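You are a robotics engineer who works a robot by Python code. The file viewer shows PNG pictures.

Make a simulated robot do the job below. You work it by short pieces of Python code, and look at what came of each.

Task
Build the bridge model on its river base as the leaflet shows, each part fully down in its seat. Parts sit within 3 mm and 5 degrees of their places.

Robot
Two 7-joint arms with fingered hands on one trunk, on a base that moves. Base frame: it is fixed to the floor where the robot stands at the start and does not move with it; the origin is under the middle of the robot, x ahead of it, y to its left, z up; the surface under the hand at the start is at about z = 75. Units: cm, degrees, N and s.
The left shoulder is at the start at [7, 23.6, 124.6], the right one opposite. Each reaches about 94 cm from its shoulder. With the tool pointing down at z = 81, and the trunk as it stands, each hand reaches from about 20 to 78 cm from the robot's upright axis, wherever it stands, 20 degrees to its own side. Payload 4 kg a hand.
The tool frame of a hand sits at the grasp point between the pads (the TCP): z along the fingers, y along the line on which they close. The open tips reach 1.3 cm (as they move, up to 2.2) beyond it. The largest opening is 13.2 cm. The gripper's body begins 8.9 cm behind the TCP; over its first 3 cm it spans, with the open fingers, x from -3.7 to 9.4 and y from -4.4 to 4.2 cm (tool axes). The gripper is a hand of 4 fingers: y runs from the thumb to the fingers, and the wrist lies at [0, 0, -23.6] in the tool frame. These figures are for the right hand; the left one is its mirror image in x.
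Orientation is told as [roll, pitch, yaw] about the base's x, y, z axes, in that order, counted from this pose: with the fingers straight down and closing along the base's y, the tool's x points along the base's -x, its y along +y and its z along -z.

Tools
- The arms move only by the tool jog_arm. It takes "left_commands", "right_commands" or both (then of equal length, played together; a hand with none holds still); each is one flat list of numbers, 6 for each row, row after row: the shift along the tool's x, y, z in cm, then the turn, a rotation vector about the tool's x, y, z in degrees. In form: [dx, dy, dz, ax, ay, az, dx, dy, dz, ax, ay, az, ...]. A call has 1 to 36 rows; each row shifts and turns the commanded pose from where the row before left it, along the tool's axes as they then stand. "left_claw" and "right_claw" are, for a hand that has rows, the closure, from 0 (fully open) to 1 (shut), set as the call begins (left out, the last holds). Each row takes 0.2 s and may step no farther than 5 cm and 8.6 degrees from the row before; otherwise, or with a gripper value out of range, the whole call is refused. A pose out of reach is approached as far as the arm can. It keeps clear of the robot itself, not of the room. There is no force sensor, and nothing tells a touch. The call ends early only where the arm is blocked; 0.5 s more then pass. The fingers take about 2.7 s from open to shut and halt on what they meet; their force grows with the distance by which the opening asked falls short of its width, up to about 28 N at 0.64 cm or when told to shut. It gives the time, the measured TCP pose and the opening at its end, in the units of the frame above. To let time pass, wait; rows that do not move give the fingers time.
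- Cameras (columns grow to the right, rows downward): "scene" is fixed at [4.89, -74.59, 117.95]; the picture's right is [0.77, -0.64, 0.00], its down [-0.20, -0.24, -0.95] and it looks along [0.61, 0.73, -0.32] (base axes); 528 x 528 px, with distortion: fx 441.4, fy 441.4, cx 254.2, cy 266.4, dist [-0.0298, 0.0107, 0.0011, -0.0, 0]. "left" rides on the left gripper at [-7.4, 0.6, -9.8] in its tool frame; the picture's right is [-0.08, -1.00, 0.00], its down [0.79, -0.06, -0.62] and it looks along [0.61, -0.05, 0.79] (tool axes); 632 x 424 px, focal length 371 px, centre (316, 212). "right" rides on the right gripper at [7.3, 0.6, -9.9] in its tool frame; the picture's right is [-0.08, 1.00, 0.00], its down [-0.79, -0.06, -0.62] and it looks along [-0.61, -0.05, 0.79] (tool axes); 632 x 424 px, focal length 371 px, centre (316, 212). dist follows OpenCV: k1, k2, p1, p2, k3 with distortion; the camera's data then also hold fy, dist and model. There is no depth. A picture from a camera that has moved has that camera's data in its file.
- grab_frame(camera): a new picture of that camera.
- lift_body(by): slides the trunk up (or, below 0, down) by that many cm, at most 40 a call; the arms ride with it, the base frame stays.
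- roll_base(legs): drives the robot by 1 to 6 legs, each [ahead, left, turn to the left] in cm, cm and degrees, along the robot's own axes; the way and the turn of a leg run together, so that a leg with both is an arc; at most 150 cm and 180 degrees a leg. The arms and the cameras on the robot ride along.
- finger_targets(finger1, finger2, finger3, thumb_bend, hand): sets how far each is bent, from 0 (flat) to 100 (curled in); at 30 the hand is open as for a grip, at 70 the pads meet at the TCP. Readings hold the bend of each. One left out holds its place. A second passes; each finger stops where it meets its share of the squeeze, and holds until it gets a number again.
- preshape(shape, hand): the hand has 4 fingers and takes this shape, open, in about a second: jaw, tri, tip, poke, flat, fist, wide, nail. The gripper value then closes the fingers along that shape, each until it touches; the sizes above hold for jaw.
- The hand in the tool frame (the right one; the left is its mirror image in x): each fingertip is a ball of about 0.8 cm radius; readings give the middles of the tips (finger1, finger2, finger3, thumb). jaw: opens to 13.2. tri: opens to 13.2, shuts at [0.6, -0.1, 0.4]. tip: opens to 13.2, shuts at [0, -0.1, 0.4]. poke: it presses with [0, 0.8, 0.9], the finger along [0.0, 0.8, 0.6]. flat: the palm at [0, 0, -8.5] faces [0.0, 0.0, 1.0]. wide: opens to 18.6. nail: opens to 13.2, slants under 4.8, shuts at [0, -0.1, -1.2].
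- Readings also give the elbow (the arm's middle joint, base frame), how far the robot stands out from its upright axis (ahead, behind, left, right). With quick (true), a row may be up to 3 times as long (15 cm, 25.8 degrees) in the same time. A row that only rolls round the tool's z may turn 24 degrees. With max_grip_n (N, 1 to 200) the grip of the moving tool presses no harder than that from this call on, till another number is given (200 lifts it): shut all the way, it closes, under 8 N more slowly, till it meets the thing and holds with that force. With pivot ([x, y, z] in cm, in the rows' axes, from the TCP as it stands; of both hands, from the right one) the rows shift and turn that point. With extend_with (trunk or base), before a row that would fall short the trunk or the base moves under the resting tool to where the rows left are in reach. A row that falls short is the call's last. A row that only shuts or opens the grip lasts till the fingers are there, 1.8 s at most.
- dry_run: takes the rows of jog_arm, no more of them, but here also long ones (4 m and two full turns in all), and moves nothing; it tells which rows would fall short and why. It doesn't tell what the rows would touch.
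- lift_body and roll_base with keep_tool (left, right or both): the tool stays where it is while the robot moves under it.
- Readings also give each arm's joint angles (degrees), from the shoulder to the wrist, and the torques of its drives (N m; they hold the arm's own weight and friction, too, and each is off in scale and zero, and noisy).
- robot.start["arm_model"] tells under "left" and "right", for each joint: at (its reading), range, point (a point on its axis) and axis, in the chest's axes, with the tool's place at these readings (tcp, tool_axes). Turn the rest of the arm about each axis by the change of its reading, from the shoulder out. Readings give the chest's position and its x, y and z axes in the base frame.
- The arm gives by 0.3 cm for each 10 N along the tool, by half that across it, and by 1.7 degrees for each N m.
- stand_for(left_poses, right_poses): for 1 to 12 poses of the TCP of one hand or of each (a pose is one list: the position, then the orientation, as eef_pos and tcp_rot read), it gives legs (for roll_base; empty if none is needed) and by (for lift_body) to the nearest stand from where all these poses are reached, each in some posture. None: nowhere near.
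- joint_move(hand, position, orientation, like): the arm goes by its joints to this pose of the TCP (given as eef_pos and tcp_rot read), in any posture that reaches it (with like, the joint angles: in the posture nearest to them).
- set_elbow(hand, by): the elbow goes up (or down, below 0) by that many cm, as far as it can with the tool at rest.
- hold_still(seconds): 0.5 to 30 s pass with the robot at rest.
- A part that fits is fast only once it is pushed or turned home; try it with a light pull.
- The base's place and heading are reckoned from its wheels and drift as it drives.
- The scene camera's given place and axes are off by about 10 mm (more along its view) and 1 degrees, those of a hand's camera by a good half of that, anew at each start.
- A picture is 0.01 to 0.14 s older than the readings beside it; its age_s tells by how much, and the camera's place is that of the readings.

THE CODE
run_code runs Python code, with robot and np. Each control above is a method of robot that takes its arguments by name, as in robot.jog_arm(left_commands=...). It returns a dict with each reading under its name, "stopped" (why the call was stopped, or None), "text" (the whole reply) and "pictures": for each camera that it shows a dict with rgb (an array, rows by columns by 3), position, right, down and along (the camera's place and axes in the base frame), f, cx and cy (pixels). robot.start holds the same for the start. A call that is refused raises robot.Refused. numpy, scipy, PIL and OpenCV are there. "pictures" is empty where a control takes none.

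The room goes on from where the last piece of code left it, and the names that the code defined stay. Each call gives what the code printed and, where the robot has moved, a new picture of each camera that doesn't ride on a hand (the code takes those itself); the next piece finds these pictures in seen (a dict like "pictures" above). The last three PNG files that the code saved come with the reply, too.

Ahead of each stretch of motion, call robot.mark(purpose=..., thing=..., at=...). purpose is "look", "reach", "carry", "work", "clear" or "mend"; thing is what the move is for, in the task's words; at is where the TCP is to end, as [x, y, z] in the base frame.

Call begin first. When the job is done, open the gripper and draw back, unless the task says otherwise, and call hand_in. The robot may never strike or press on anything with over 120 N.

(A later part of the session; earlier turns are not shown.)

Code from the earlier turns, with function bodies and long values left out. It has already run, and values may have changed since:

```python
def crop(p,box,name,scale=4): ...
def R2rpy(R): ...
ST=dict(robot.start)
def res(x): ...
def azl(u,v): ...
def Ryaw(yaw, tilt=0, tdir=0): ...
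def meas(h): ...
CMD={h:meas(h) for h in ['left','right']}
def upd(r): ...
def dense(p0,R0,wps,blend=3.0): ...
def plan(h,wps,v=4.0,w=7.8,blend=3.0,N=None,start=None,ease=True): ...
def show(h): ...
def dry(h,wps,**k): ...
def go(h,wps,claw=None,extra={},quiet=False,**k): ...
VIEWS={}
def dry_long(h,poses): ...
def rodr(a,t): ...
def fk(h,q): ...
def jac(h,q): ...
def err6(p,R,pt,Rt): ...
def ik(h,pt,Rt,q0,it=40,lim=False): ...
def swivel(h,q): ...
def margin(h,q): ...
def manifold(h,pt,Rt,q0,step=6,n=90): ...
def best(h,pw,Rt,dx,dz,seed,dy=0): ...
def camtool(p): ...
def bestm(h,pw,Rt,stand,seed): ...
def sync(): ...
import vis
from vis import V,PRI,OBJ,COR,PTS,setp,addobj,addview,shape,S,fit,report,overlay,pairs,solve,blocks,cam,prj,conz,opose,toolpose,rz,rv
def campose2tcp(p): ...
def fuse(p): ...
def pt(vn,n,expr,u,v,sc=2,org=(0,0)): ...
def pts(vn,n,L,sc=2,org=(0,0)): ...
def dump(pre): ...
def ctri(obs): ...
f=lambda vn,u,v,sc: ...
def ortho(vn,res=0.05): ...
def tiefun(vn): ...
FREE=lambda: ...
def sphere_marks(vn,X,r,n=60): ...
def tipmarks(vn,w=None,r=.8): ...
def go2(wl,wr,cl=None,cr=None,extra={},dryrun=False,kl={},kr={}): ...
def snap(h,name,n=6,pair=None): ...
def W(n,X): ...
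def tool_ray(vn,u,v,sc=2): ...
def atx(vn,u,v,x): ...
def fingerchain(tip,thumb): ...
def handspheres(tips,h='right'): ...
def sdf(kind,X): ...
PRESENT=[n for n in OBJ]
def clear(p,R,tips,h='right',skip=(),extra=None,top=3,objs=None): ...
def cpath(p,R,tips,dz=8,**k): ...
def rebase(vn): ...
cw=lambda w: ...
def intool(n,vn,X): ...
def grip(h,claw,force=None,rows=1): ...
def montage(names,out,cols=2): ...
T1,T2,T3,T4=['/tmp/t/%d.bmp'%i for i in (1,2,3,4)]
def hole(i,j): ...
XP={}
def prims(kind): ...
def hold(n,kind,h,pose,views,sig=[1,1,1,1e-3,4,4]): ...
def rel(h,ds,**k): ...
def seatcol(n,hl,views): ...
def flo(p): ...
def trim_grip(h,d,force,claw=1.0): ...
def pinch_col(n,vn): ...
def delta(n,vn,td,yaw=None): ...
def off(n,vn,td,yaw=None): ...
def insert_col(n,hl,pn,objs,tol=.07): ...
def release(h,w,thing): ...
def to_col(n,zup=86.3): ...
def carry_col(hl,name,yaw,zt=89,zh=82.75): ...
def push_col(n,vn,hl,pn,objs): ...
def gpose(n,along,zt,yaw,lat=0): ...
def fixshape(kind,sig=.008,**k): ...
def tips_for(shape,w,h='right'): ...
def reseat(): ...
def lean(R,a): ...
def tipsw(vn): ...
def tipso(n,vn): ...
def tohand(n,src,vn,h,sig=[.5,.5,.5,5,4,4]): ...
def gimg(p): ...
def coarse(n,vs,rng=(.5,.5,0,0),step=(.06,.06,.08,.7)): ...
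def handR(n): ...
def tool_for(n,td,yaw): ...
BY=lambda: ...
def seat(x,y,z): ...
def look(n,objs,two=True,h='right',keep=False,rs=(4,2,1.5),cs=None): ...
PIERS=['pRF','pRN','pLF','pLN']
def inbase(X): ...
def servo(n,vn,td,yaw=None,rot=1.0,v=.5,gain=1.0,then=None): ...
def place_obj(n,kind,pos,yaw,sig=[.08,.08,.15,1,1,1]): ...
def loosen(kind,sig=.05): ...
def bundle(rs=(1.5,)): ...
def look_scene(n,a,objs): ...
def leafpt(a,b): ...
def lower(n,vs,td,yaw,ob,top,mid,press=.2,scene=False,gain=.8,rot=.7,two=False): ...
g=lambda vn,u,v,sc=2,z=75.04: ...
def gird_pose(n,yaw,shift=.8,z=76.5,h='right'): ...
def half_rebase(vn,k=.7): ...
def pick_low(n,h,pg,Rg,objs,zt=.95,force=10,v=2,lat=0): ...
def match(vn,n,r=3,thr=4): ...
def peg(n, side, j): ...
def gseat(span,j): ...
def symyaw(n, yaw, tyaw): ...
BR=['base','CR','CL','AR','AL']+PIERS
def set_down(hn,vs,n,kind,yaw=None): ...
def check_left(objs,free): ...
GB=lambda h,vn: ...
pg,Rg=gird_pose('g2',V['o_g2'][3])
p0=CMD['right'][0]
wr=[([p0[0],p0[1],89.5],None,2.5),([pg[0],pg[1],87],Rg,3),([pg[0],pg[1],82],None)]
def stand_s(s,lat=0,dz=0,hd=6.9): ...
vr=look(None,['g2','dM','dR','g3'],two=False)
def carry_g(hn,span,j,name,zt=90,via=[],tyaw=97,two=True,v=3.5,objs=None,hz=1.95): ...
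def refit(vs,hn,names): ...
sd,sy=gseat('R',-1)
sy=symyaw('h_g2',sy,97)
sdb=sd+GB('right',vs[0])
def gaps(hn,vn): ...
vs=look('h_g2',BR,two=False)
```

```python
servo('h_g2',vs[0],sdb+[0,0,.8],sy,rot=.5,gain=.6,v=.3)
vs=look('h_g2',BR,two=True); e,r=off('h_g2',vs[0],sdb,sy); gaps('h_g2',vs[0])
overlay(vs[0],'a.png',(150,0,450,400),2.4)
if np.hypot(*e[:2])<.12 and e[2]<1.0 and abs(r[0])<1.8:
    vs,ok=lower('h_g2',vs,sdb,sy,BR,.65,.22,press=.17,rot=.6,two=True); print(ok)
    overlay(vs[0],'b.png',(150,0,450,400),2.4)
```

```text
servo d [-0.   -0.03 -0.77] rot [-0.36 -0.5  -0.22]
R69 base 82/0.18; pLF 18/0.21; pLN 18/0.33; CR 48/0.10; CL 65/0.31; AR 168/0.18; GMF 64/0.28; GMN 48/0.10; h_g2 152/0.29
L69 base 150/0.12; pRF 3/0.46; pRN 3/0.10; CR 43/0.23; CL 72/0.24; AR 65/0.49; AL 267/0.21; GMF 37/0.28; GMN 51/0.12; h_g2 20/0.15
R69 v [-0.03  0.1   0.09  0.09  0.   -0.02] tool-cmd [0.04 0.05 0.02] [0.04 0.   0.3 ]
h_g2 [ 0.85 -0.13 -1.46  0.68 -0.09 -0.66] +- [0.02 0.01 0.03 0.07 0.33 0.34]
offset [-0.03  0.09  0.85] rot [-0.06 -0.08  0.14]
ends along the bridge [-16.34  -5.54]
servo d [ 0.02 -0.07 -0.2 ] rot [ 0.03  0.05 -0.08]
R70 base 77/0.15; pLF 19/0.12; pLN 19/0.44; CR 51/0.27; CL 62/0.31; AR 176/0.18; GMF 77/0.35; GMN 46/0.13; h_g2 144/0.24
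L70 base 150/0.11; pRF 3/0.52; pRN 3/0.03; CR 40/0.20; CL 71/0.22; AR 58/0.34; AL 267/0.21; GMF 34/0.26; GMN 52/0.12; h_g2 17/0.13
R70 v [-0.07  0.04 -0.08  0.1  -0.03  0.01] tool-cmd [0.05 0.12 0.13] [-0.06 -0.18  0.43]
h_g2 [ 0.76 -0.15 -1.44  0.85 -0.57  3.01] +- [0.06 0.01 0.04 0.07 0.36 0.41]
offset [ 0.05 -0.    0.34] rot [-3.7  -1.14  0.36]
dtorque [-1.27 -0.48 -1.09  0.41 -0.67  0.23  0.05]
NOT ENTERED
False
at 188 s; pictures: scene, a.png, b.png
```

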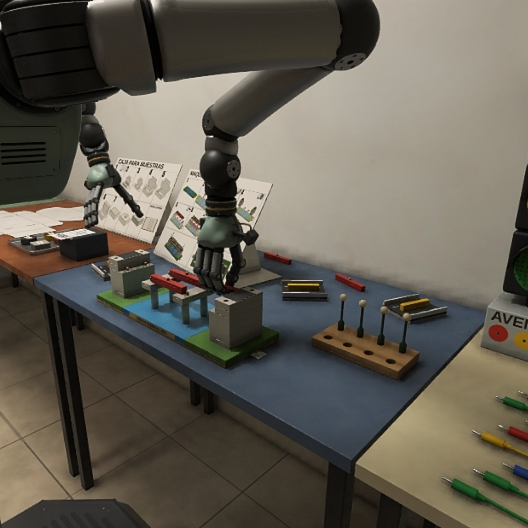

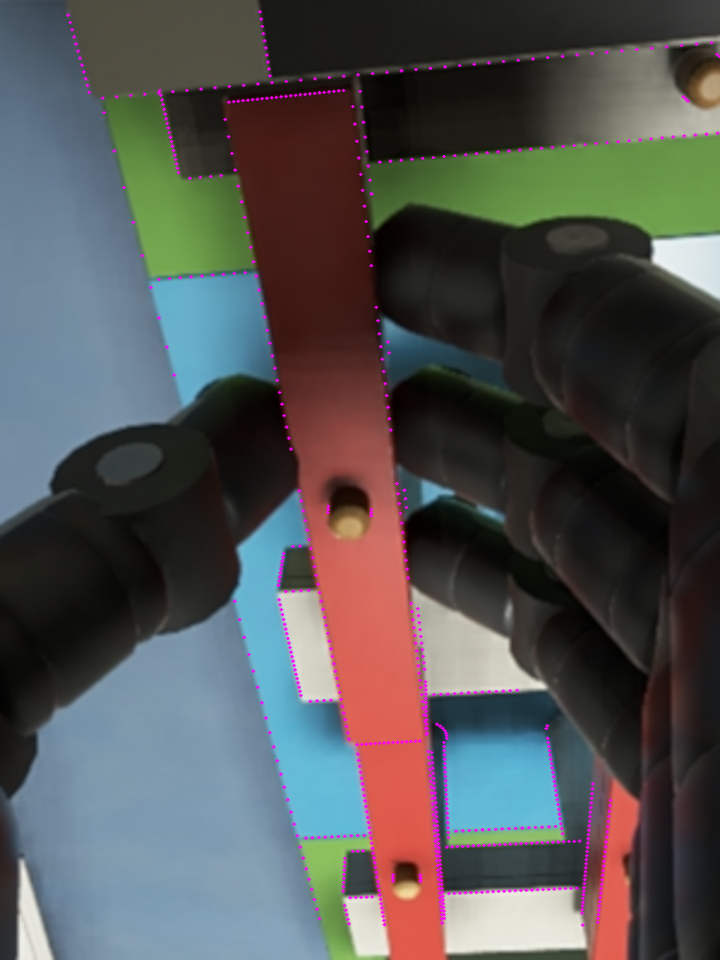

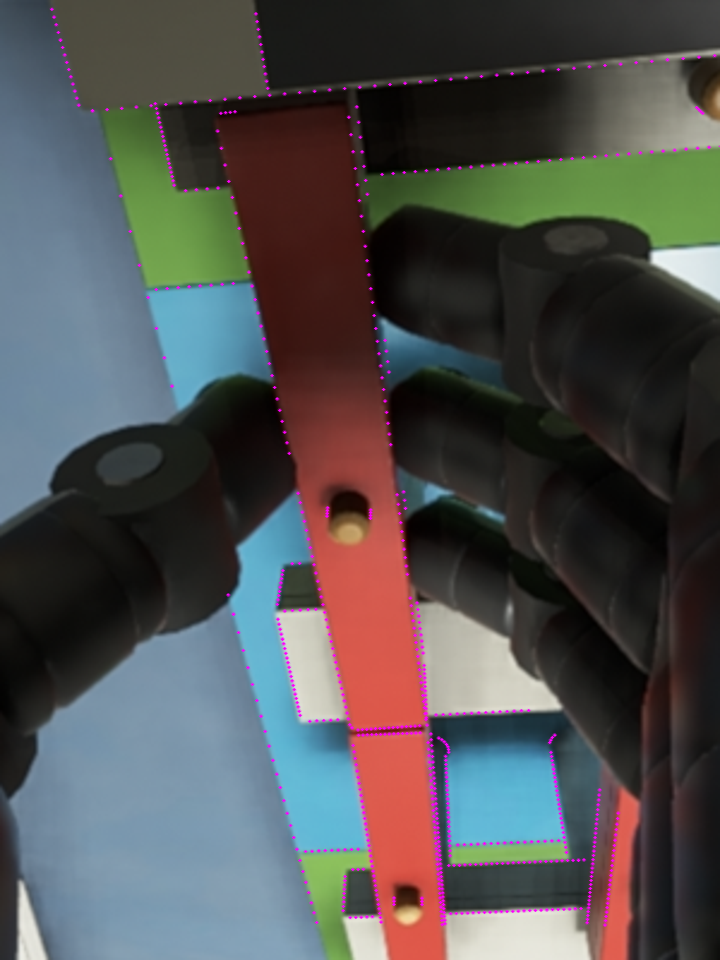

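```python
def enh(vn,box,scale,name,marks=(),g=.6,objs=[]):
    p=VIEWS[vn]; keep=p['rgb']; p['rgb']=(255*(keep/255.)**g).astype(np.uint8); overlay(vn,name,box,scale,objs,marks); p['rgb']=keep
def ring(X,r,n=24): a=np.linspace(0,2*np.pi,n,endpoint=False); return np.array(X)+np.c_[r*np.cos(a),r*np.sin(a),0*a]
mk=[ring(peg('AR',1,j)+[0,0,z],r) for j in(-1,1) for z,r in((0,.3),(.6,.18))]
enh('R67',(255,0,315,45),12,T1,mk);enh('R67',(410,0,470,45),12,T2,mk)
mk2=[ring(W('abB',[2.0,j*2.5,S('abut')['Hl']+z]),r) for j in(-1,1) for z,r in((0,.3),(.6,.18))]
enh('R46',(340,95,400,140),12,T3,mk2,1);enh('R46',(340,210,400,255),12,T4,mk2,1);montage([T1,T2,T3,T4],'a.png')
t,R=opose('h_g2',vs[0]); 
for s in(-1,1): print('hole',inbase(t+R@[s*4.7,0,0]))
print('pegs',inbase(peg('AR',1,-1)),inbase(peg('CR',-1,-1)))
enh(vs[0],(220,10,330,90),10,'b.png',mk,.55,['h_g2'])
```

```text
hole [-15.73  -2.63   7.12]
hole [-6.36 -2.51  6.5 ]
pegs [-15.67  -2.55   6.4 ] [-6.32 -2.49  6.4 ]
at 188 s; pictures: a.png, b.png
```

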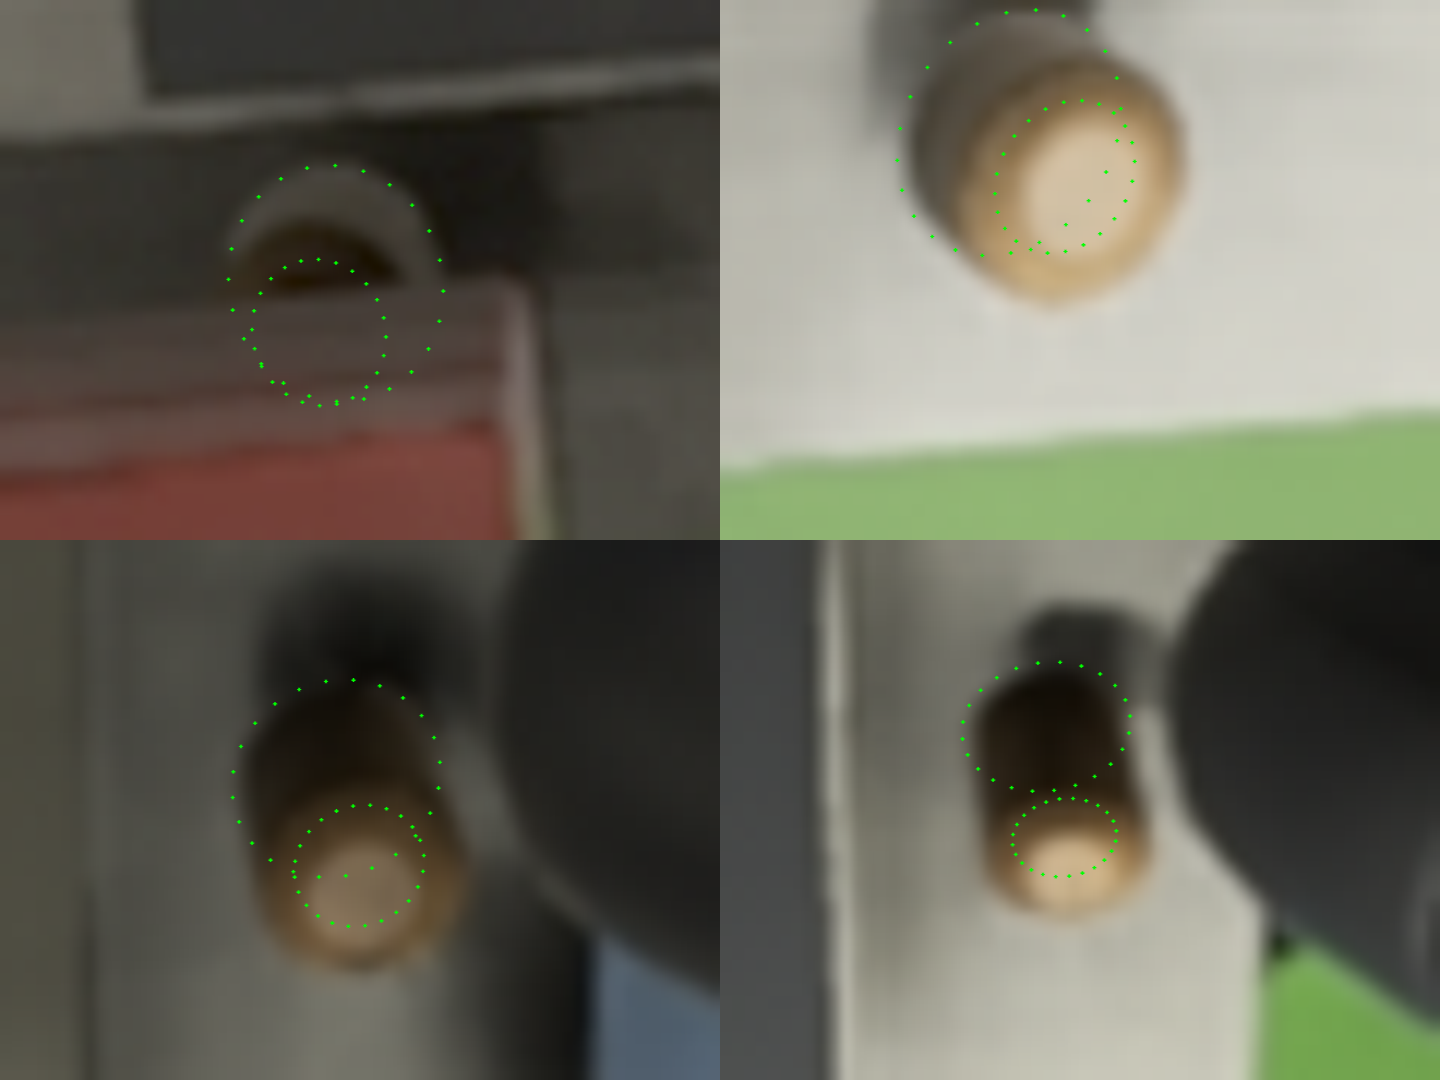

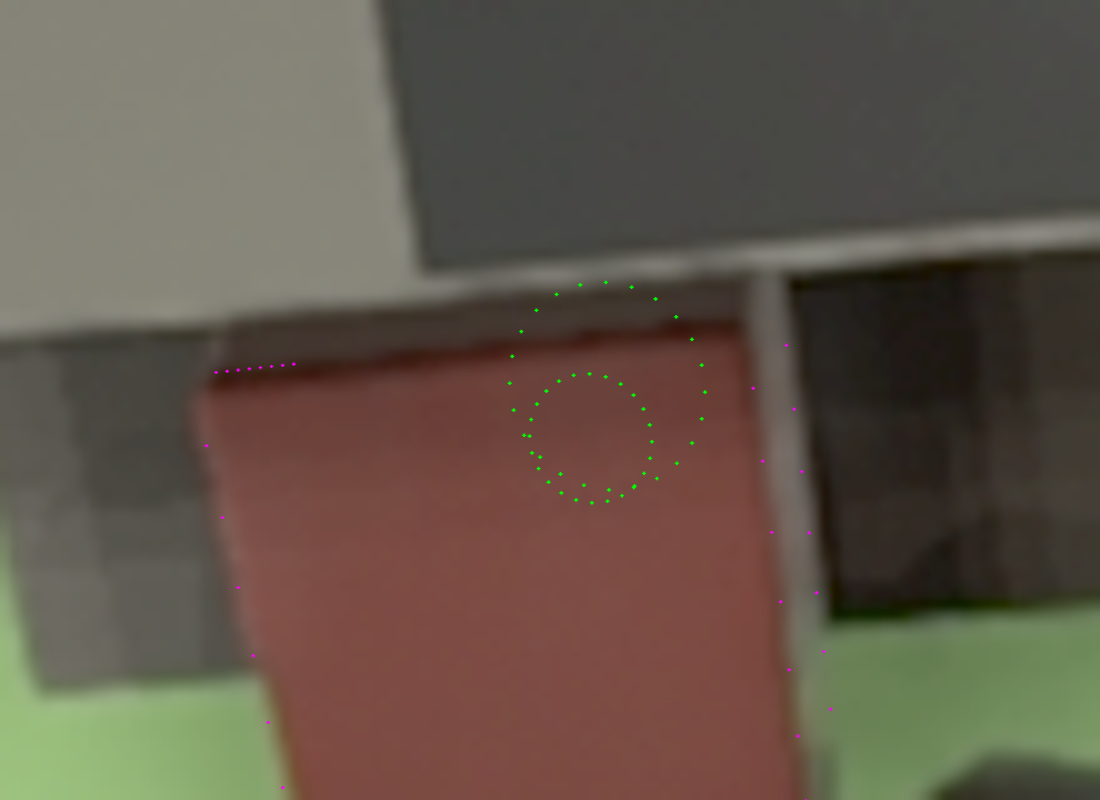

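```python
robot.mark(purpose="work",thing="third girder",at=flo(CMD['right'][0]))
Rb=opose('base')[1]; p,R=CMD['right']
go('right',[(p+Rb@[.05,.07,-.08],rz(-.4)@R,0)])
PRI['o_h_g2']=(V['o_h_g2'].copy(),np.array([.3,.3,.15,3,3,3]))
vs=look('h_g2',BR,two=True); e,r=off('h_g2',vs[0],sdb,sy)
def holes(hn,vn):
    t,R=opose(hn,vn); print('holes',[inbase(t+R@[s*4.7,0,0]) for s in(-1,1)])
holes('h_g2',vs[0]); print(ST['right_joint torques'])
overlay(vs[0],'b.png',(150,0,450,400),2.4)
```

```text
right pos [54.43 -8.41 85.08] rot [-0.1  0.9 96.7] w 0.91 | err [0.16 0.1  0.23] [-0.16 -0.18  0.42] q [ 101.   33. -121.  126.  -65.   -7.    0.] elb [ 56. -33. 129.] t 188.5
R71 base 77/0.15; pLF 19/0.15; pLN 19/0.44; CR 51/0.37; CL 61/0.32; AR 174/0.15; GMF 76/0.39; GMN 45/0.12; h_g2 166/0.25
L71 base 151/0.12; pRF 3/0.34; pRN 3/0.08; CR 40/0.23; CL 72/0.23; AR 60/0.41; AL 267/0.22; GMF 34/0.21; GMN 52/0.09; h_g2 18/0.16
R71 v [-0.09 -0.   -0.03  0.06 -0.04 -0.01] tool-cmd [0.12 0.08 0.2 ] [-0.12 -0.21  0.4 ]
h_g2 [ 0.79 -0.15 -1.42  1.15 -0.85  3.37] +- [0.02 0.01 0.04 0.07 0.33 0.27]
offset [0.05 0.03 0.35] rot [-4.09 -1.46  0.23]
holes [array([-15.7 ,  -2.62,   7.17]), array([-6.33, -2.52,  6.47])]
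[14.3, -0.63, 5.7, 0.52, -0.76, 0.11, 0.04]
at 188 s; pictures: scene, b.png
```

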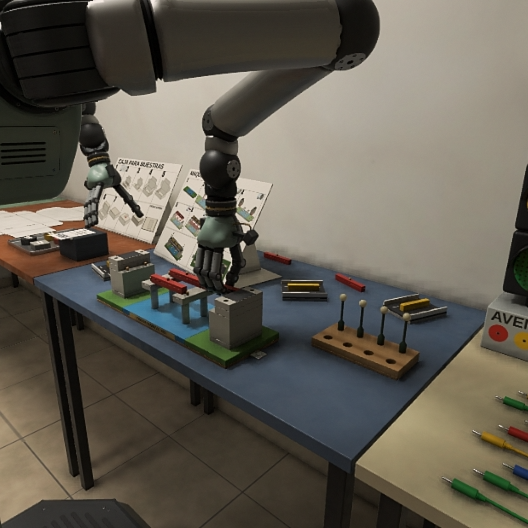

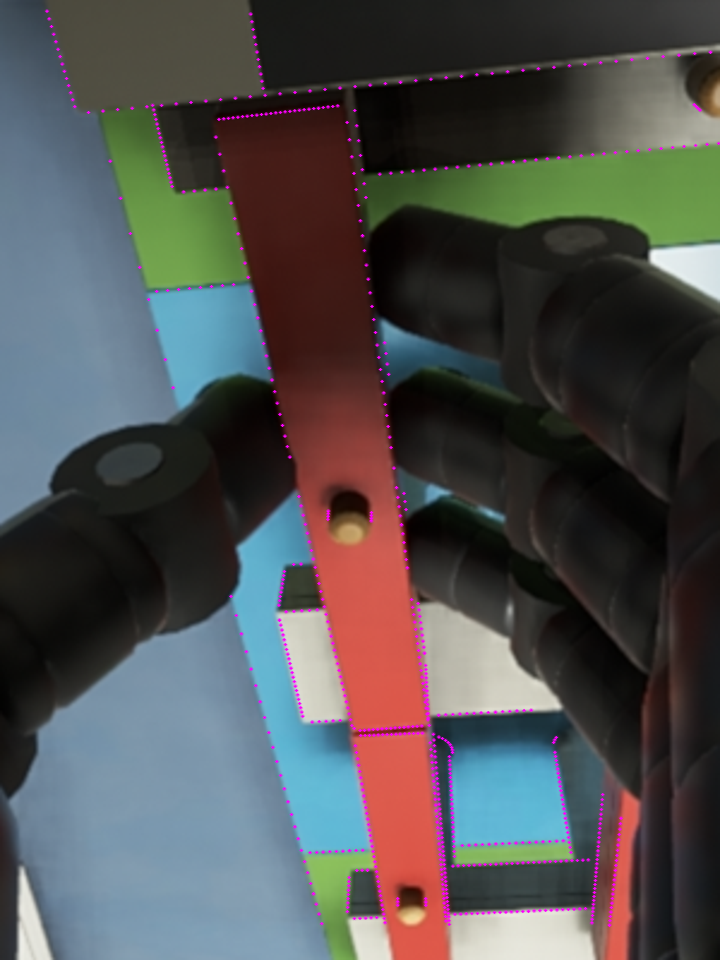

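```python
p,R=CMD['right']
go('right',[(p+[0,0,.25],R,0),(p+Rb@[.0,.04,.25],rz(-.5)@R,0)],v=.25,w=.5)
vs=look('h_g2',BR,two=False); holes('h_g2',vs[0]); print(ST['right_joint torques'])
```

```text
right pos [54.26 -8.47 85.11] rot [-0.5  0.7 96. ] w 0.9 | err [0.03 0.04 0.01] [ 0.08 -0.56  0.23] q [ 101.   33. -121.  127.  -65.   -7.    1.] elb [ 56. -34. 129.] t 189.4
R72 base 80/0.16; pLF 19/0.12; pLN 19/0.38; CR 50/0.17; CL 61/0.15; AR 174/0.25; GMF 65/0.31; GMN 45/0.14; h_g2 156/0.24
R72 v [-0.03  0.05 -0.02 -0.   -0.04  0.1 ] tool-cmd [0.08 0.05 0.05] [ 0.08 -0.59  0.36]
h_g2 [ 0.81 -0.15 -1.5   1.14  0.01  2.63] +- [0.04 0.01 0.05 0.08 0.36 0.45]
holes [array([-15.71,  -2.5 ,   7.12]), array([-6.32, -2.49,  6.57])]
[15.22, -0.11, 6.06, 1.18, -0.51, 0.1, 0.05]
at 189 s; pictures: scene
```

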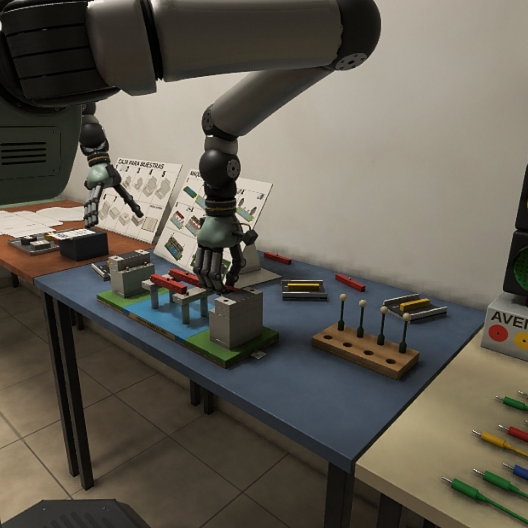

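```python
def wrench(h,st,st0):
    q=st[h+'_joint angles']; p,R,pts,axs=fk(h,q); C=np.array(st['chest axes']).T; Jv=(np.cross(axs,p-pts)@C.T)/100; Jw=axs@C.T
    d=np.array(st[h+'_joint torques'])-np.array(st0[h+'_joint torques']); w=1/np.array([.6,.6,.5,.4,.08,.08,.08])
    A=np.c_[Jv,Jw]*w[:,None]; x=np.linalg.solve(A.T@A+np.diag([.01]*3+[1/.1**2]*3),A.T@(d*w)); return x[:3],d
for a in ['R67','R68','R70','R71','R72']:
    F,d=wrench('right',VIEWS[a]['st'],VIEWS['R69']['st']); print(a,'hand pushes (bridge frame)',Rb.T@F,d)
for a in ['R69','R70','R71','R72']: OBJ['CR']['views']=[v for v in OBJ['CR']['views']]
for a in ['R67','R69','R70','R71','R72']:
    out=[]
    for n in ['CR','GMF','CL','AR']:
        o=V['o_'+n].copy(); pr=(PRI['o_'+n][0].copy(),PRI['o_'+n][1].copy()); PRI['o_'+n]=(o.copy(),np.array([.2,.2,1e-3,.3,1e-3,1e-3]))
        fit([(a,n)],['o_'+n],rs=(2,1.5)); out.append((n,inbase(W(n,[0,0,0]))[:2].round(2).tolist())); V['o_'+n]=o; PRI['o_'+n]=pr
    print(a,out)
Sx=snap('scene','Sy',16); crop(Sx,(165,255,265,345),'a.png',11)
```

```text
R67 hand pushes (bridge frame) [-0.07  0.8   1.95] [ 0.2  -1.05  0.47  0.45 -0.07  0.16 -0.03]
R68 hand pushes (bridge frame) [-0.04  0.53  1.55] [-0.07 -0.62  0.62  0.42 -0.06  0.08  0.03]
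R70 hand pushes (bridge frame) [-2.    1.15 -1.61] [-1.27 -0.48 -1.09  0.41 -0.67  0.23  0.05]
R71 hand pushes (bridge frame) [-1.98  1.   -2.16] [-1.54 -0.46 -1.05  0.25 -0.66  0.21  0.06]
R72 hand pushes (bridge frame) [-1.27  1.23 -0.12] [-0.62  0.06 -0.69  0.91 -0.41  0.2   0.07]
R67 [('CR', [-5.51, 0.0]), ('GMF', [-0.07, -2.56]), ('CL', [5.44, -0.07]), ('AR', [-17.69, -0.04])]
R69 [('CR', [-5.52, 0.01]), ('GMF', [0.06, -2.57]), ('CL', [5.42, -0.06]), ('AR', [-17.69, -0.05])]
R70 [('CR', [-5.52, -0.01]), ('GMF', [-0.06, -2.57]), ('CL', [5.42, -0.05]), ('AR', [-17.69, -0.04])]
R71 [('CR', [-5.51, -0.01]), ('GMF', [-0.06, -2.57]), ('CL', [5.42, -0.05]), ('AR', [-17.69, -0.04])]
R72 [('CR', [-5.52, 0.01]), ('GMF', [-0.05, -2.57]), ('CL', [5.45, -0.04]), ('AR', [-17.7, -0.04])]
at 189 s; pictures: a.png
```

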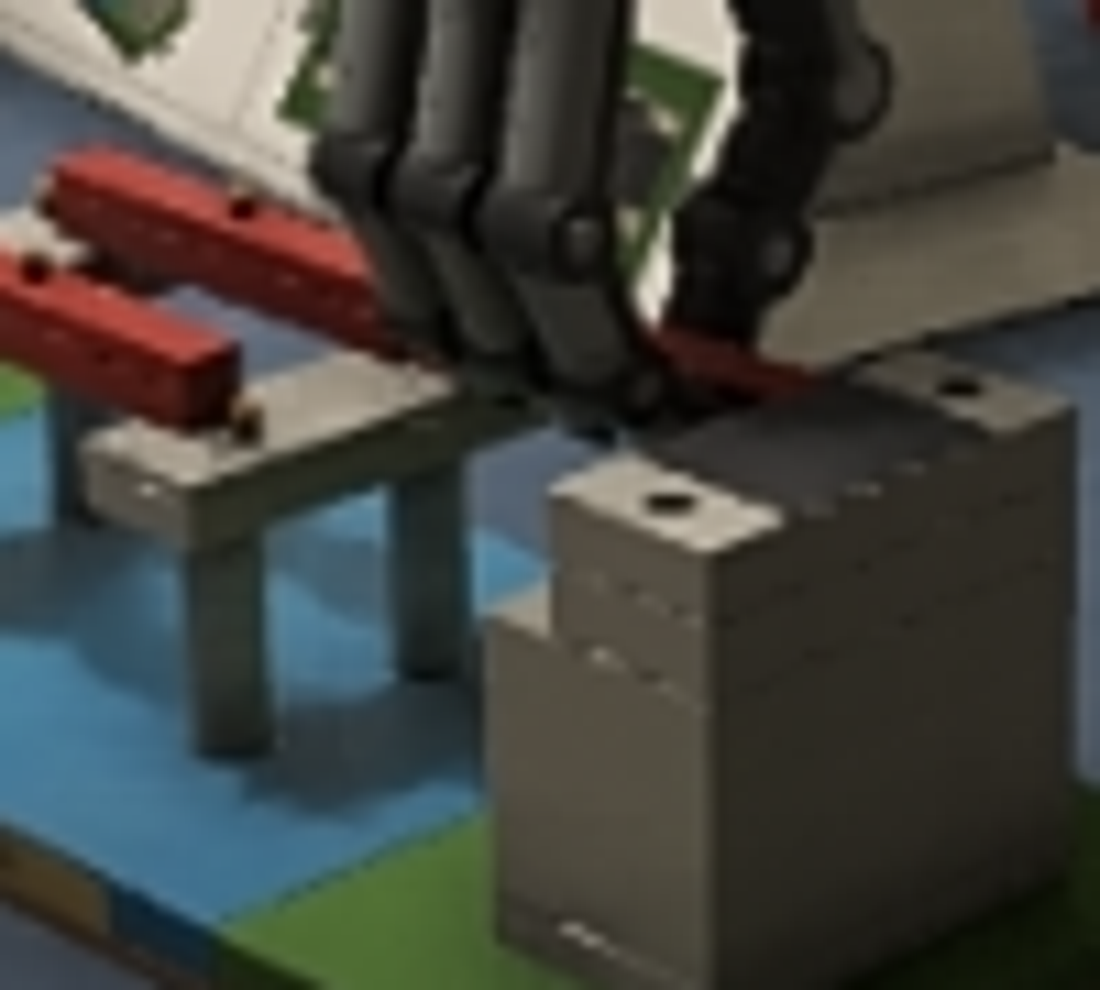

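```python
p,R=CMD['right']
go('right',[(p+Rb@[.12,-.02,0],rz(.2)@R,0),(p+Rb@[.12,-.02,-.25],None,0)],v=.15,w=.5)
vs=look('h_g2',BR,two=False,cs=(.1,.1,.3,0)); holes('h_g2',vs[0]); F,d=wrench('right',ST,VIEWS['R69']['st']); print(Rb.T@F,d)
```

```text
right pos [54.28 -8.43 84.9 ] rot [-0.4  0.7 96.2] w 0.9 | err [ 0.04 -0.04  0.05] [ 0.07 -0.46  0.22] q [ 101.   33. -121.  127.  -65.   -8.    1.] elb [ 56. -34. 129.] t 190.6
R73 base 78/0.24; pLF 19/0.23; pLN 19/0.59; CR 50/0.92; CL 62/0.29; AR 170/0.24; GMF 70/0.68; GMN 40/0.34; h_g2 145/0.24
R73 v [-0.03  0.07 -0.08  0.04 -0.03  0.04] tool-cmd [ 0.08  0.05 -0.  ] [ 0.16 -0.45  0.27]
h_g2 [ 0.81 -0.16 -1.45  0.79 -0.34  1.43] +- [0.04 0.01 0.05 0.08 0.34 0.4 ]
holes [array([-15.59,  -2.5 ,   6.76]), array([-6.2 , -2.54,  6.43])]
[ 0.11  0.77 -0.02] [-0.43 -0.12 -0.01  0.13  0.03  0.21  0.03]
at 191 s; pictures: scene
```

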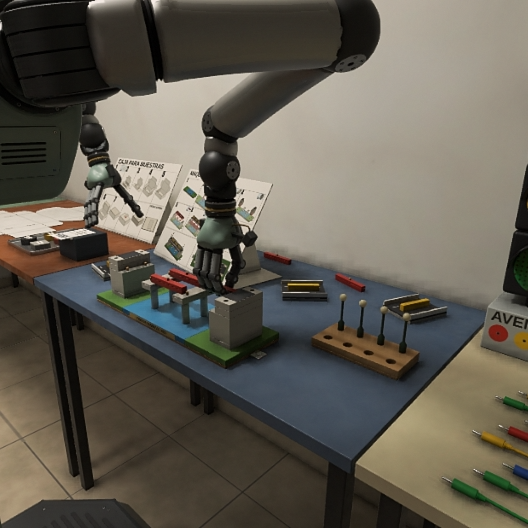

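```python
rel('right',[Rb@[-.02,0,-.38]],v=.2)
vs=look('h_g2',['base','AR','AL']+PIERS,two=True); 
for n in ['CR','CL','GMF','GMN']: OBJ[n]['views']=list(vs); PRI['o_'+n]=(V['o_'+n].copy(),np.array([.15,.15,.01,.7,.1,.1]))
refit(vs,'h_g2',['CR','CL','GMF','GMN'])
holes('h_g2',vs[0]); F,d=wrench('right',ST,VIEWS['R69']['st']); print(Rb.T@F,d); report(pairs(vs))
overlay(vs[0],'b.png',(150,0,450,400),2.4)
```

```text
right pos [54.41 -8.32 84.69] rot [-0.4  0.6 96.2] w 0.91 | err [0.17 0.09 0.22] [ 0.17 -0.45  0.22] q [ 100.   33. -121.  126.  -65.   -8.    0.] elb [ 56. -33. 129.] t 191.4
R74 base 80/0.14; pRF 2/0.55; pLF 32/0.26; pLN 26/0.20; AR 174/0.16; AL 18/0.88; h_g2 149/0.34
L74 base 176/0.17; pRF 9/0.65; pRN 7/0.92; pLF 1/0.21; pLN 1/0.28; AR 76/0.40; AL 269/0.23; h_g2 19/0.26
R74 v [-0.07  0.01 -0.06 -0.   -0.01 -0.03] tool-cmd [0.09 0.05 0.15] [ 0.21 -0.41  0.18]
h_g2 [ 0.83 -0.15 -1.39  0.9   0.65 -0.45] +- [0.04 0.01 0.04 0.08 0.39 0.36]
CR [-5.43 -0.05  5.05] [97.07 -0.42  0.01]
CL [ 5.44 -0.07  5.06] [96.81 -0.53 -0.05]
GMF [-0.02 -2.6   6.47] [96.88 -0.3   0.2 ]
GMN [-0.    2.45  6.47] [97.26 -0.25 -0.75]
holes [array([-15.59,  -2.51,   6.44]), array([-6.19, -2.55,  6.42])]
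[-0.29  1.84 -0.52] [-0.84  0.02 -0.7   1.05 -0.09  0.38  0.05]
R74 base 77/0.18; pLF 19/0.20; pLN 20/0.19; CR 56/0.09; CL 58/0.12; AR 174/0.16; GMF 72/0.15; GMN 24/0.11; h_g2 144/0.33
L74 base 150/0.12; pRF 3/0.45; pRN 3/0.11; CR 38/0.28; CL 72/0.24; AR 62/0.44; AL 269/0.22; GMF 36/0.16; GMN 51/0.12; h_g2 10/0.12
at 191 s; pictures: scene, b.png
```

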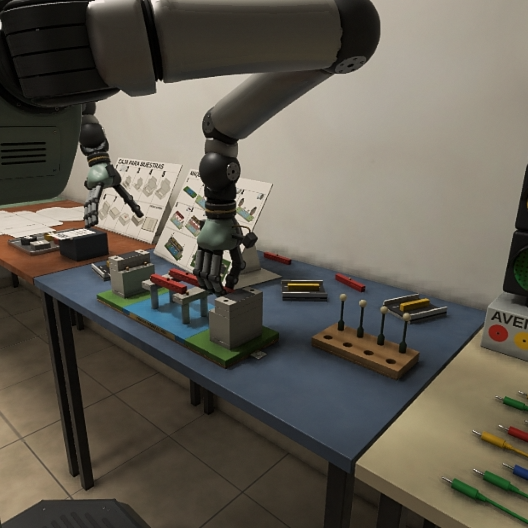

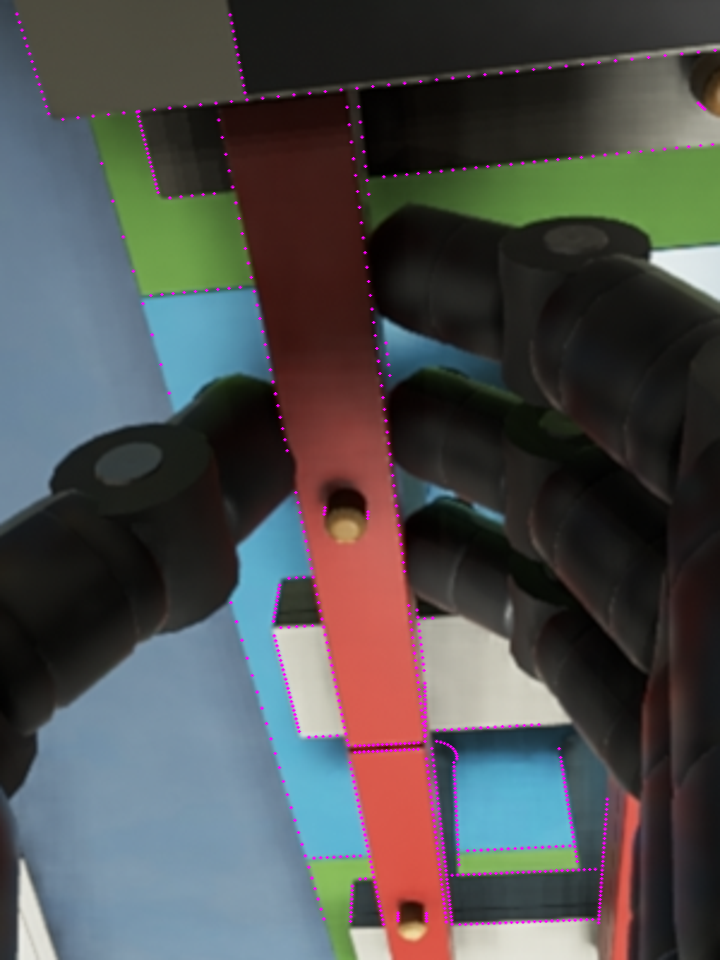

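```python
set_down('h_g2',vs,'GRF','girder'); BR.append('GRF')
release('right',2.4,'third girder')
p0=CMD['right'][0]
wr=[([p0[0],p0[1],90],None,2),([p0[0]+5,p0[1],92],Ryaw(88))]
wl=[([58,44,106],Ryaw(88))]
robot.mark(purpose="reach",thing="fourth girder",at=[96.8,-8.7,76.5])
go2(wl,wr,cl=cw(5.5),kr=dict(v=2.5))
vv=look(None,BR+['dL'],two=True)
Lq=vv[1]; overlay(Lq,'a.png',None,1.5)
fit(pairs(vv),['v_'+v for v in vv]+['o_'+n for n in ['CR','CL','GMF','GMN','GRF']],rs=(2,1.5))
for n in ['CR','CL','GMF','GMN','GRF']: print(n,inbase(W(n,[0,0,0])),V['o_'+n][3:])
r=upd(robot.roll_base(legs=[[14,0,0]])); sync(); print(r['stopped'],ST['robot x, y, heading'],ST['chest position']); show('right');show('left')
```

```text
right pos [54.2  -8.36 84.38] rot [-0.4  0.7 96.1] w 2.31 | err [-0.04  0.05 -0.09] [ 0.07 -0.46  0.12] q [ 100.   33. -121.  126.  -65.   -8.    0.] elb [ 56. -34. 128.] t 192.8
[[2.3, 2.0, 0.62], [0.01, 1.96, 0.65], [-2.26, 1.92, 0.54], [-0.04, -2.19, 0.39]] [63.0, 63.0, 63.0, 63.0]
left pos [ 57.96  44.14 106.06] rot [-0.3  0.2 88.3] w 6.15 | err [-0.04  0.14  0.06] [-0.21 -0.29  0.3 ] q [ 138.   56. -132.  108.  -82.   24.  -54.] elb [ 30.  55. 139.] t 194.5
right pos [59.32 -8.35 91.96] rot [ 0.1 -0.1 88.2] w 2.3 | err [ 0.08  0.06 -0.04] [0.1 0.1 0.2] q [ 109.   36. -116.  122.  -70.    5.    3.] elb [ 55. -35. 133.] t 194.5
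R75 base 113/0.36; dL 34/0.22; CL 2/0.07; AR 30/0.23; AL 56/0.44; GRF 44/0.21
L75 base 138/0.13; dL 346/0.11; pRF 7/0.18; pRN 12/0.23; pLF 15/0.14; pLN 15/0.20; CR 42/0.28; CL 80/0.17; AR 55/0.20; AL 113/0.18; GMF 44/0.12; GMN 67/0.14; GRF 29/0.40
R75 v [ 0.02  0.04  0.01 -0.04 -0.    0.1 ] tool-cmd [ 0.14 -0.    0.01] [0.07 0.05 0.36]
CR [-5.51 -0.05  5.05] [96.75 -0.41  0.03]
CL [ 5.45 -0.07  5.06] [97.2  -0.53 -0.04]
GMF [-0.04 -2.57  6.47] [96.35 -0.29  0.2 ]
GMN [-0.05  2.47  6.47] [96.89 -0.22 -0.75]
GRF [-10.9   -2.5    6.54] [97.57  0.1   0.11]
None [28.0, 3.33, 7.0] [28.5, 3.72, 124.36]
right pos [73.47 -6.75 91.92] rot [ 0.  -0.1 88.2] w 2.3 | err [0. 0. 0.] [0. 0. 0.] q [ 109.   36. -116.  122.  -70.    5.    3.] elb [ 68. -33. 133.] t 196.7
left pos [ 72.08  45.83 105.87] rot [ 0.  -0.1 88.3] w 5.57 | err [0. 0. 0.] [0. 0. 0.] q [ 138.   55. -132.  108.  -82.   24.  -54.] elb [ 45.  57. 139.] t 196.7
at 197 s; pictures: scene, a.png
```

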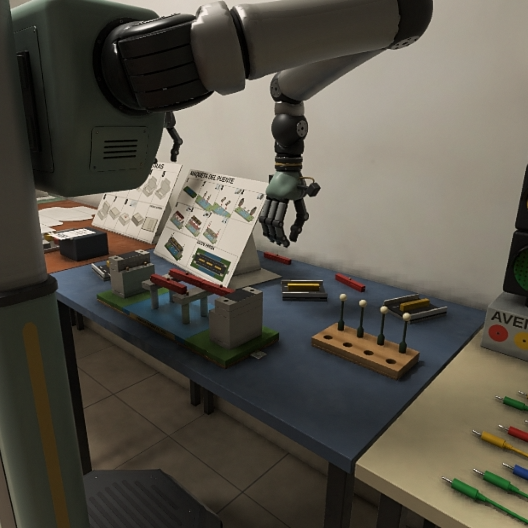

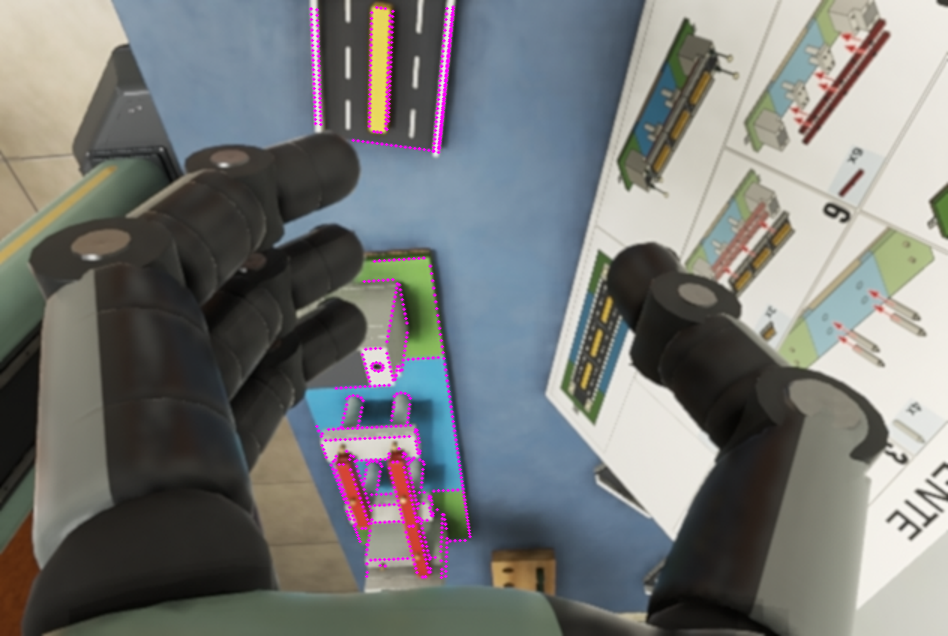

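```python
EPOCH=2; setp('ep2',[0,0,0],np.array([.4,.4,.4]))
vv=look(None,['dM','g3','base','AR','AL','CL','dL'],two=False,rs=(5,3)); L=snap('left','L76',8)
for n in ['base','AL','dL','dM','g3']: OBJ[n]['views'].append('L76')
fit(pairs(vv+['L76']),['ep2','v_L76','v_'+vv[0]],rs=(4,2,1.5)); print(V['ep2'],vis.COV['ep2']); report(pairs(vv+['L76']))
rebase(vv[0]);rebase('L76')
XP['wall']=lambda s:[('box',np.array([0,-100,-10.]),np.array([20,100,150.]),'')]; shape('wall',sig=1e-3,d=0)
addobj('wall','wall',[102.3*np.cos(np.radians(7.26)),102.3*np.sin(np.radians(7.26)),0,7.26,0,0],[]); PRESENT.append('wall')
# leaflet: frame at the bottom right corner, x toward the wall, y along the board
lyaw=np.degrees(np.arctan2(51.2-9.2,86.53-83.69))-90; print(lyaw)
def leafprims(s):
    P=[('box',np.array([0,0,0.]),np.array([19.2,42.2,.4]),'')]
    for z in np.arange(0,26.2,.6):
        x=z*15.9/26.2; P.append(('box',np.array([x,0,z]),np.array([x+.9,42.2,z+.6]),''))
        if z<21:
            for y in (8.6,33.6): P.append(('box',np.array([x,y-.3,z]),np.array([17.6-z*.21,y+.3,z+.6]),''))
    return P
XP['leafl']=leafprims; shape('leafl',sig=1e-3,d=0); addobj('leaflet','leafl',[67.8,9.6,0,lyaw,0,0],[]); PRESENT.append('leaflet')
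def clear(p,R,tips,h='right',skip=(),extra=None,top=3,objs=None):
    C,Rr=handspheres(tips,h); X=C@R.T+p; out={'table':(X[:,2]-Rr).min()-75.04}
    for n in (objs or PRESENT):
        if n in skip: continue
        t,Ro=opose(n)
        if np.linalg.norm(t[:2]-np.array(p)[:2])>32 and n not in('wall','leaflet','base'): continue
        out[n]=(sdf(OBJ[n]['kind'],(X-t)@Ro)-Rr).min()
    return [(k,round(float(v),2)) for k,v in sorted(out.items(),key=lambda kv:kv[1])[:top]]
pg,Rg=gird_pose('g3',V['o_g3'][3]); print(pg,cpath(pg,Rg,tips_for('jaw',2.4),dz=12,skip=['g3']))
pl=np.array([87.5,48,106.5]);Rl=Ryaw(92,10,92); print(clear(pl,Rl,tips_for('jaw',5.5,'left'),h='left'))
wr=[([pg[0]-1,pg[1],86],Rg,2),([pg[0],pg[1],82],None)]; wl=[(pl,Rl)]
go2(wl,wr,dryrun=True); dry('right',wr+[(pg,None)])
overlay('R2','a.png',(280,250,520,424),4,[],[np.array([W('leaflet',x) for x in [[0,0,0],[19.2,0,0],[17.6,8.6,.4],[19.2,8.6,.4],[15,8.6,12.4],[8,0,13.2],[5,8.6,.4]]])])
```

```text
R76 base 67/0.15; g3 32/0.15; dM 564/0.11
R76 v [-0.11  0.04 -0.03  0.08  0.06  0.12] tool-cmd [-0.06 -0.05  0.02] [0.1  0.04 0.18]
[-0.11 -0.01  0.06] [0.04 0.04 0.05]
R76 base 58/0.12; g3 32/0.12; dM 563/0.11
L76 base 60/0.09; g3 8/0.70; dM 46/0.85; dL 318/0.15
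rebase right [-0.08 -0.04  0.02] [0.08 0.01 0.17]
rebase left [-0.16 -0.05  0.04] [-0.05  0.06 -0.  ]
-3.8683973445727986
[96.47 -8.72 76.5 ] [('table', 0.09), ('wall', 1.49), ('dM', 3.21)]
[('wall', 3.08), ('leaflet', 3.72), ('table', 29.7)]
8 every row is in reach
left fingertips at the last pose, as now bent (base frame): [[84.0, 50.2, 106.5], [84.1, 47.9, 106.1], [84.2, 45.7, 105.7], [91.4, 48.2, 106.2]]
right fingertips at the last pose, as now bent (base frame): [[94.0, -10.6, 81.5], [94.5, -8.3, 81.5], [95.0, -6.1, 81.6], [98.6, -9.2, 81.7]]
10 every row is in reach
right fingertips at the last pose, as now bent (base frame): [[94.0, -10.5, 76.0], [94.5, -8.3, 76.0], [95.0, -6.1, 76.1], [98.6, -9.2, 76.2]]
at 197 s; pictures: scene, a.png
```

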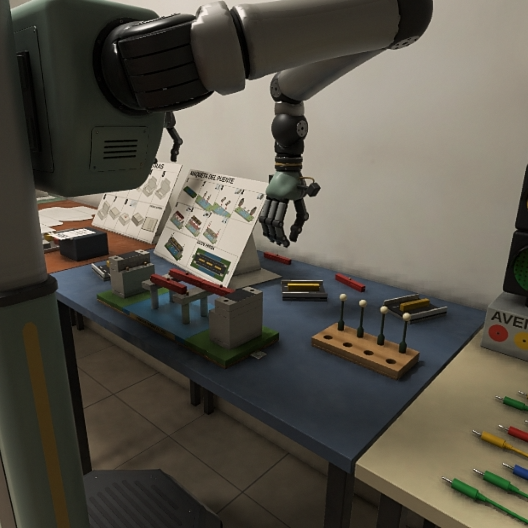

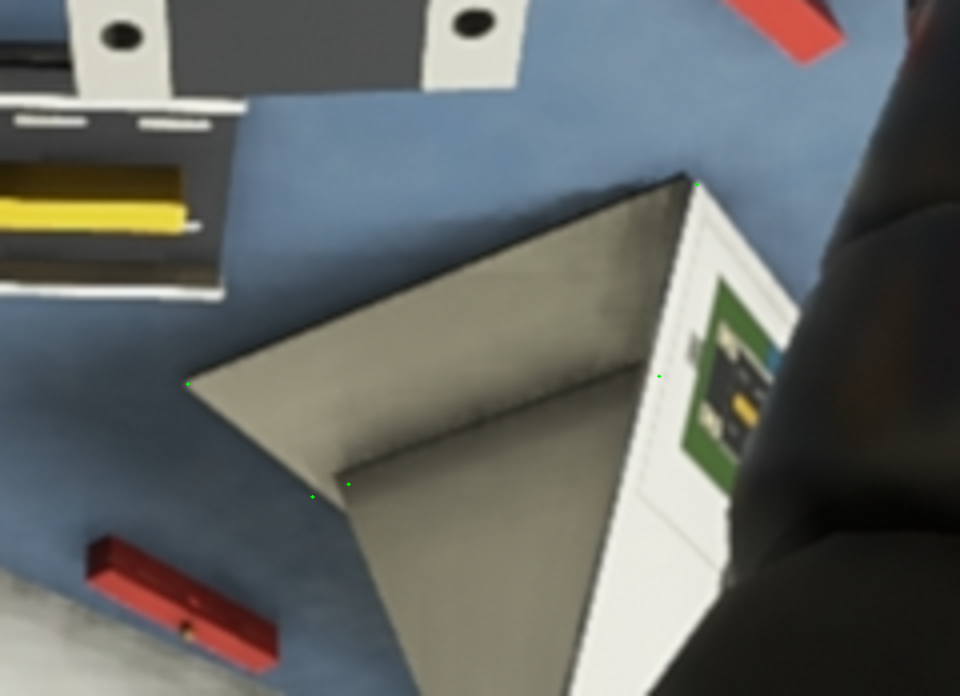

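```python
go2(wl,wr,kl=dict(v=3),kr=dict(v=3))
vr=look(None,['g3','dM','g4'],two=False)
L=snap('left','L77',8); overlay('L77','a.png',None,2,['g4','g3','dM'])
overlay(vr[0],'b.png',None,1.6)
```

```text
left pos [ 87.79  47.99 106.46] rot [ -0.1 -10.1  92.1] w 5.57 | err [ 0.29 -0.01 -0.04] [ 0.1  -0.09  0.08] q [ 124.   26. -138.   68.  -78.   30.  -63.] elb [ 58.  45. 141.] t 199.4
right pos [96.45 -8.73 82.12] rot [ 0.1  0.  78.1] w 2.3 | err [-0.02 -0.01  0.12] [0.02 0.1  0.1 ] q [  93.   16. -125.   57.  -62.   20.  -26.] elb [ 73. -22. 125.] t 199.4
R77 g3 138/0.36; g4 37/0.18; dM 171/0.29
R77 v [ 0.01 -0.02 -0.09 -0.02  0.01  0.06] tool-cmd [-0.06  0.05  0.02] [0.14 0.11 0.19]
at 199 s; pictures: scene, a.png, b.png
```

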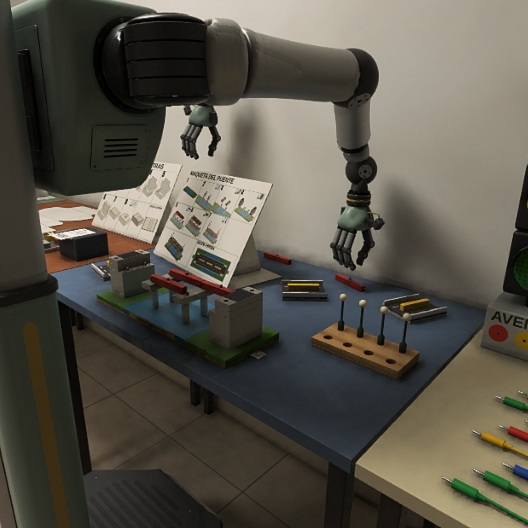

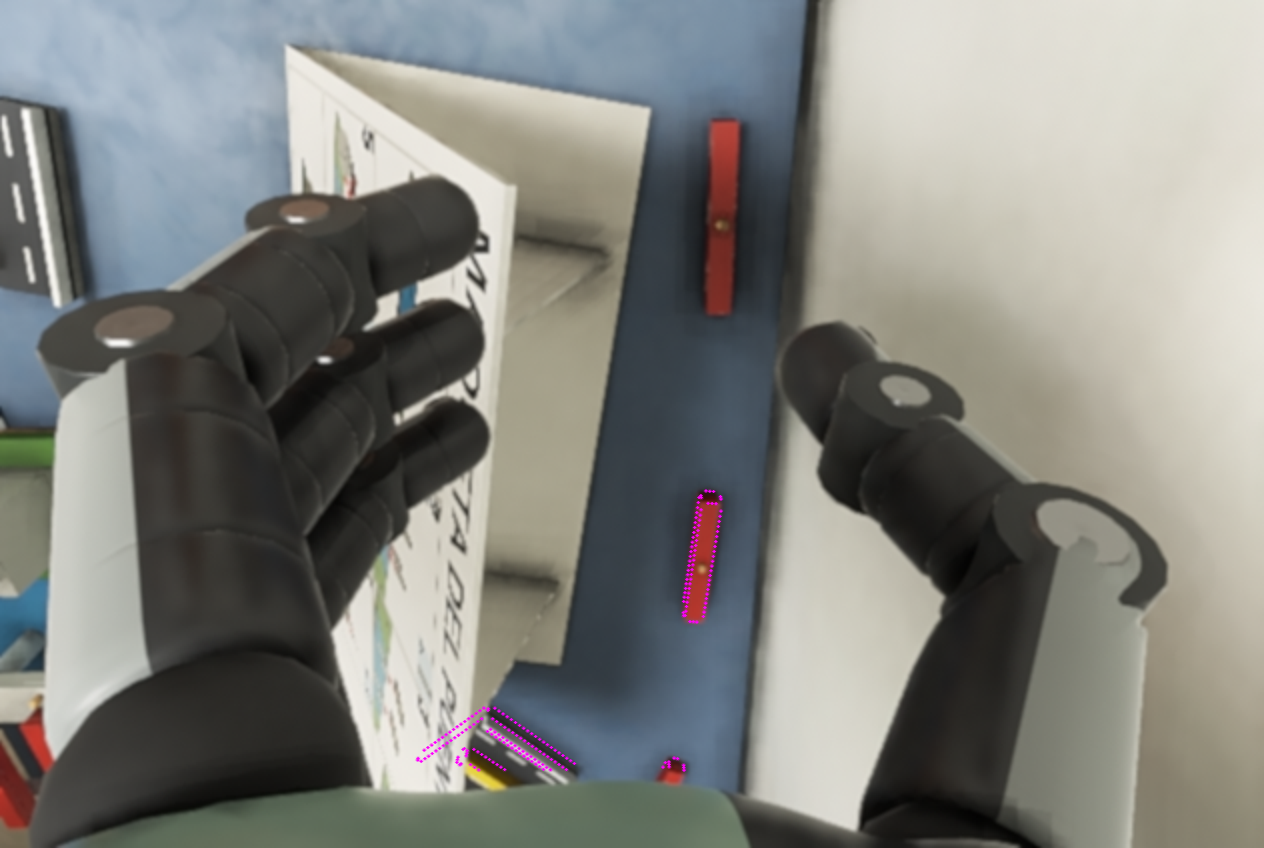

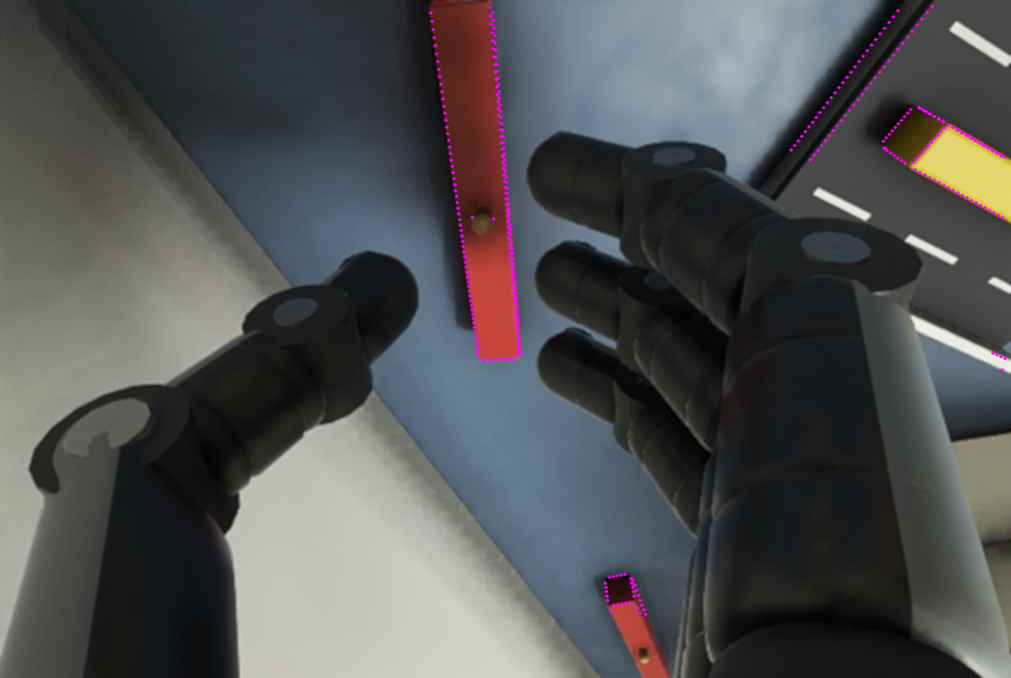

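```python
import inspect
overlay('R77','a.png',(0,0,632,424),2)
overlay('L77','b.png',(0,0,632,424),2)
```

```text
at 199 s; pictures: a.png, b.png
```

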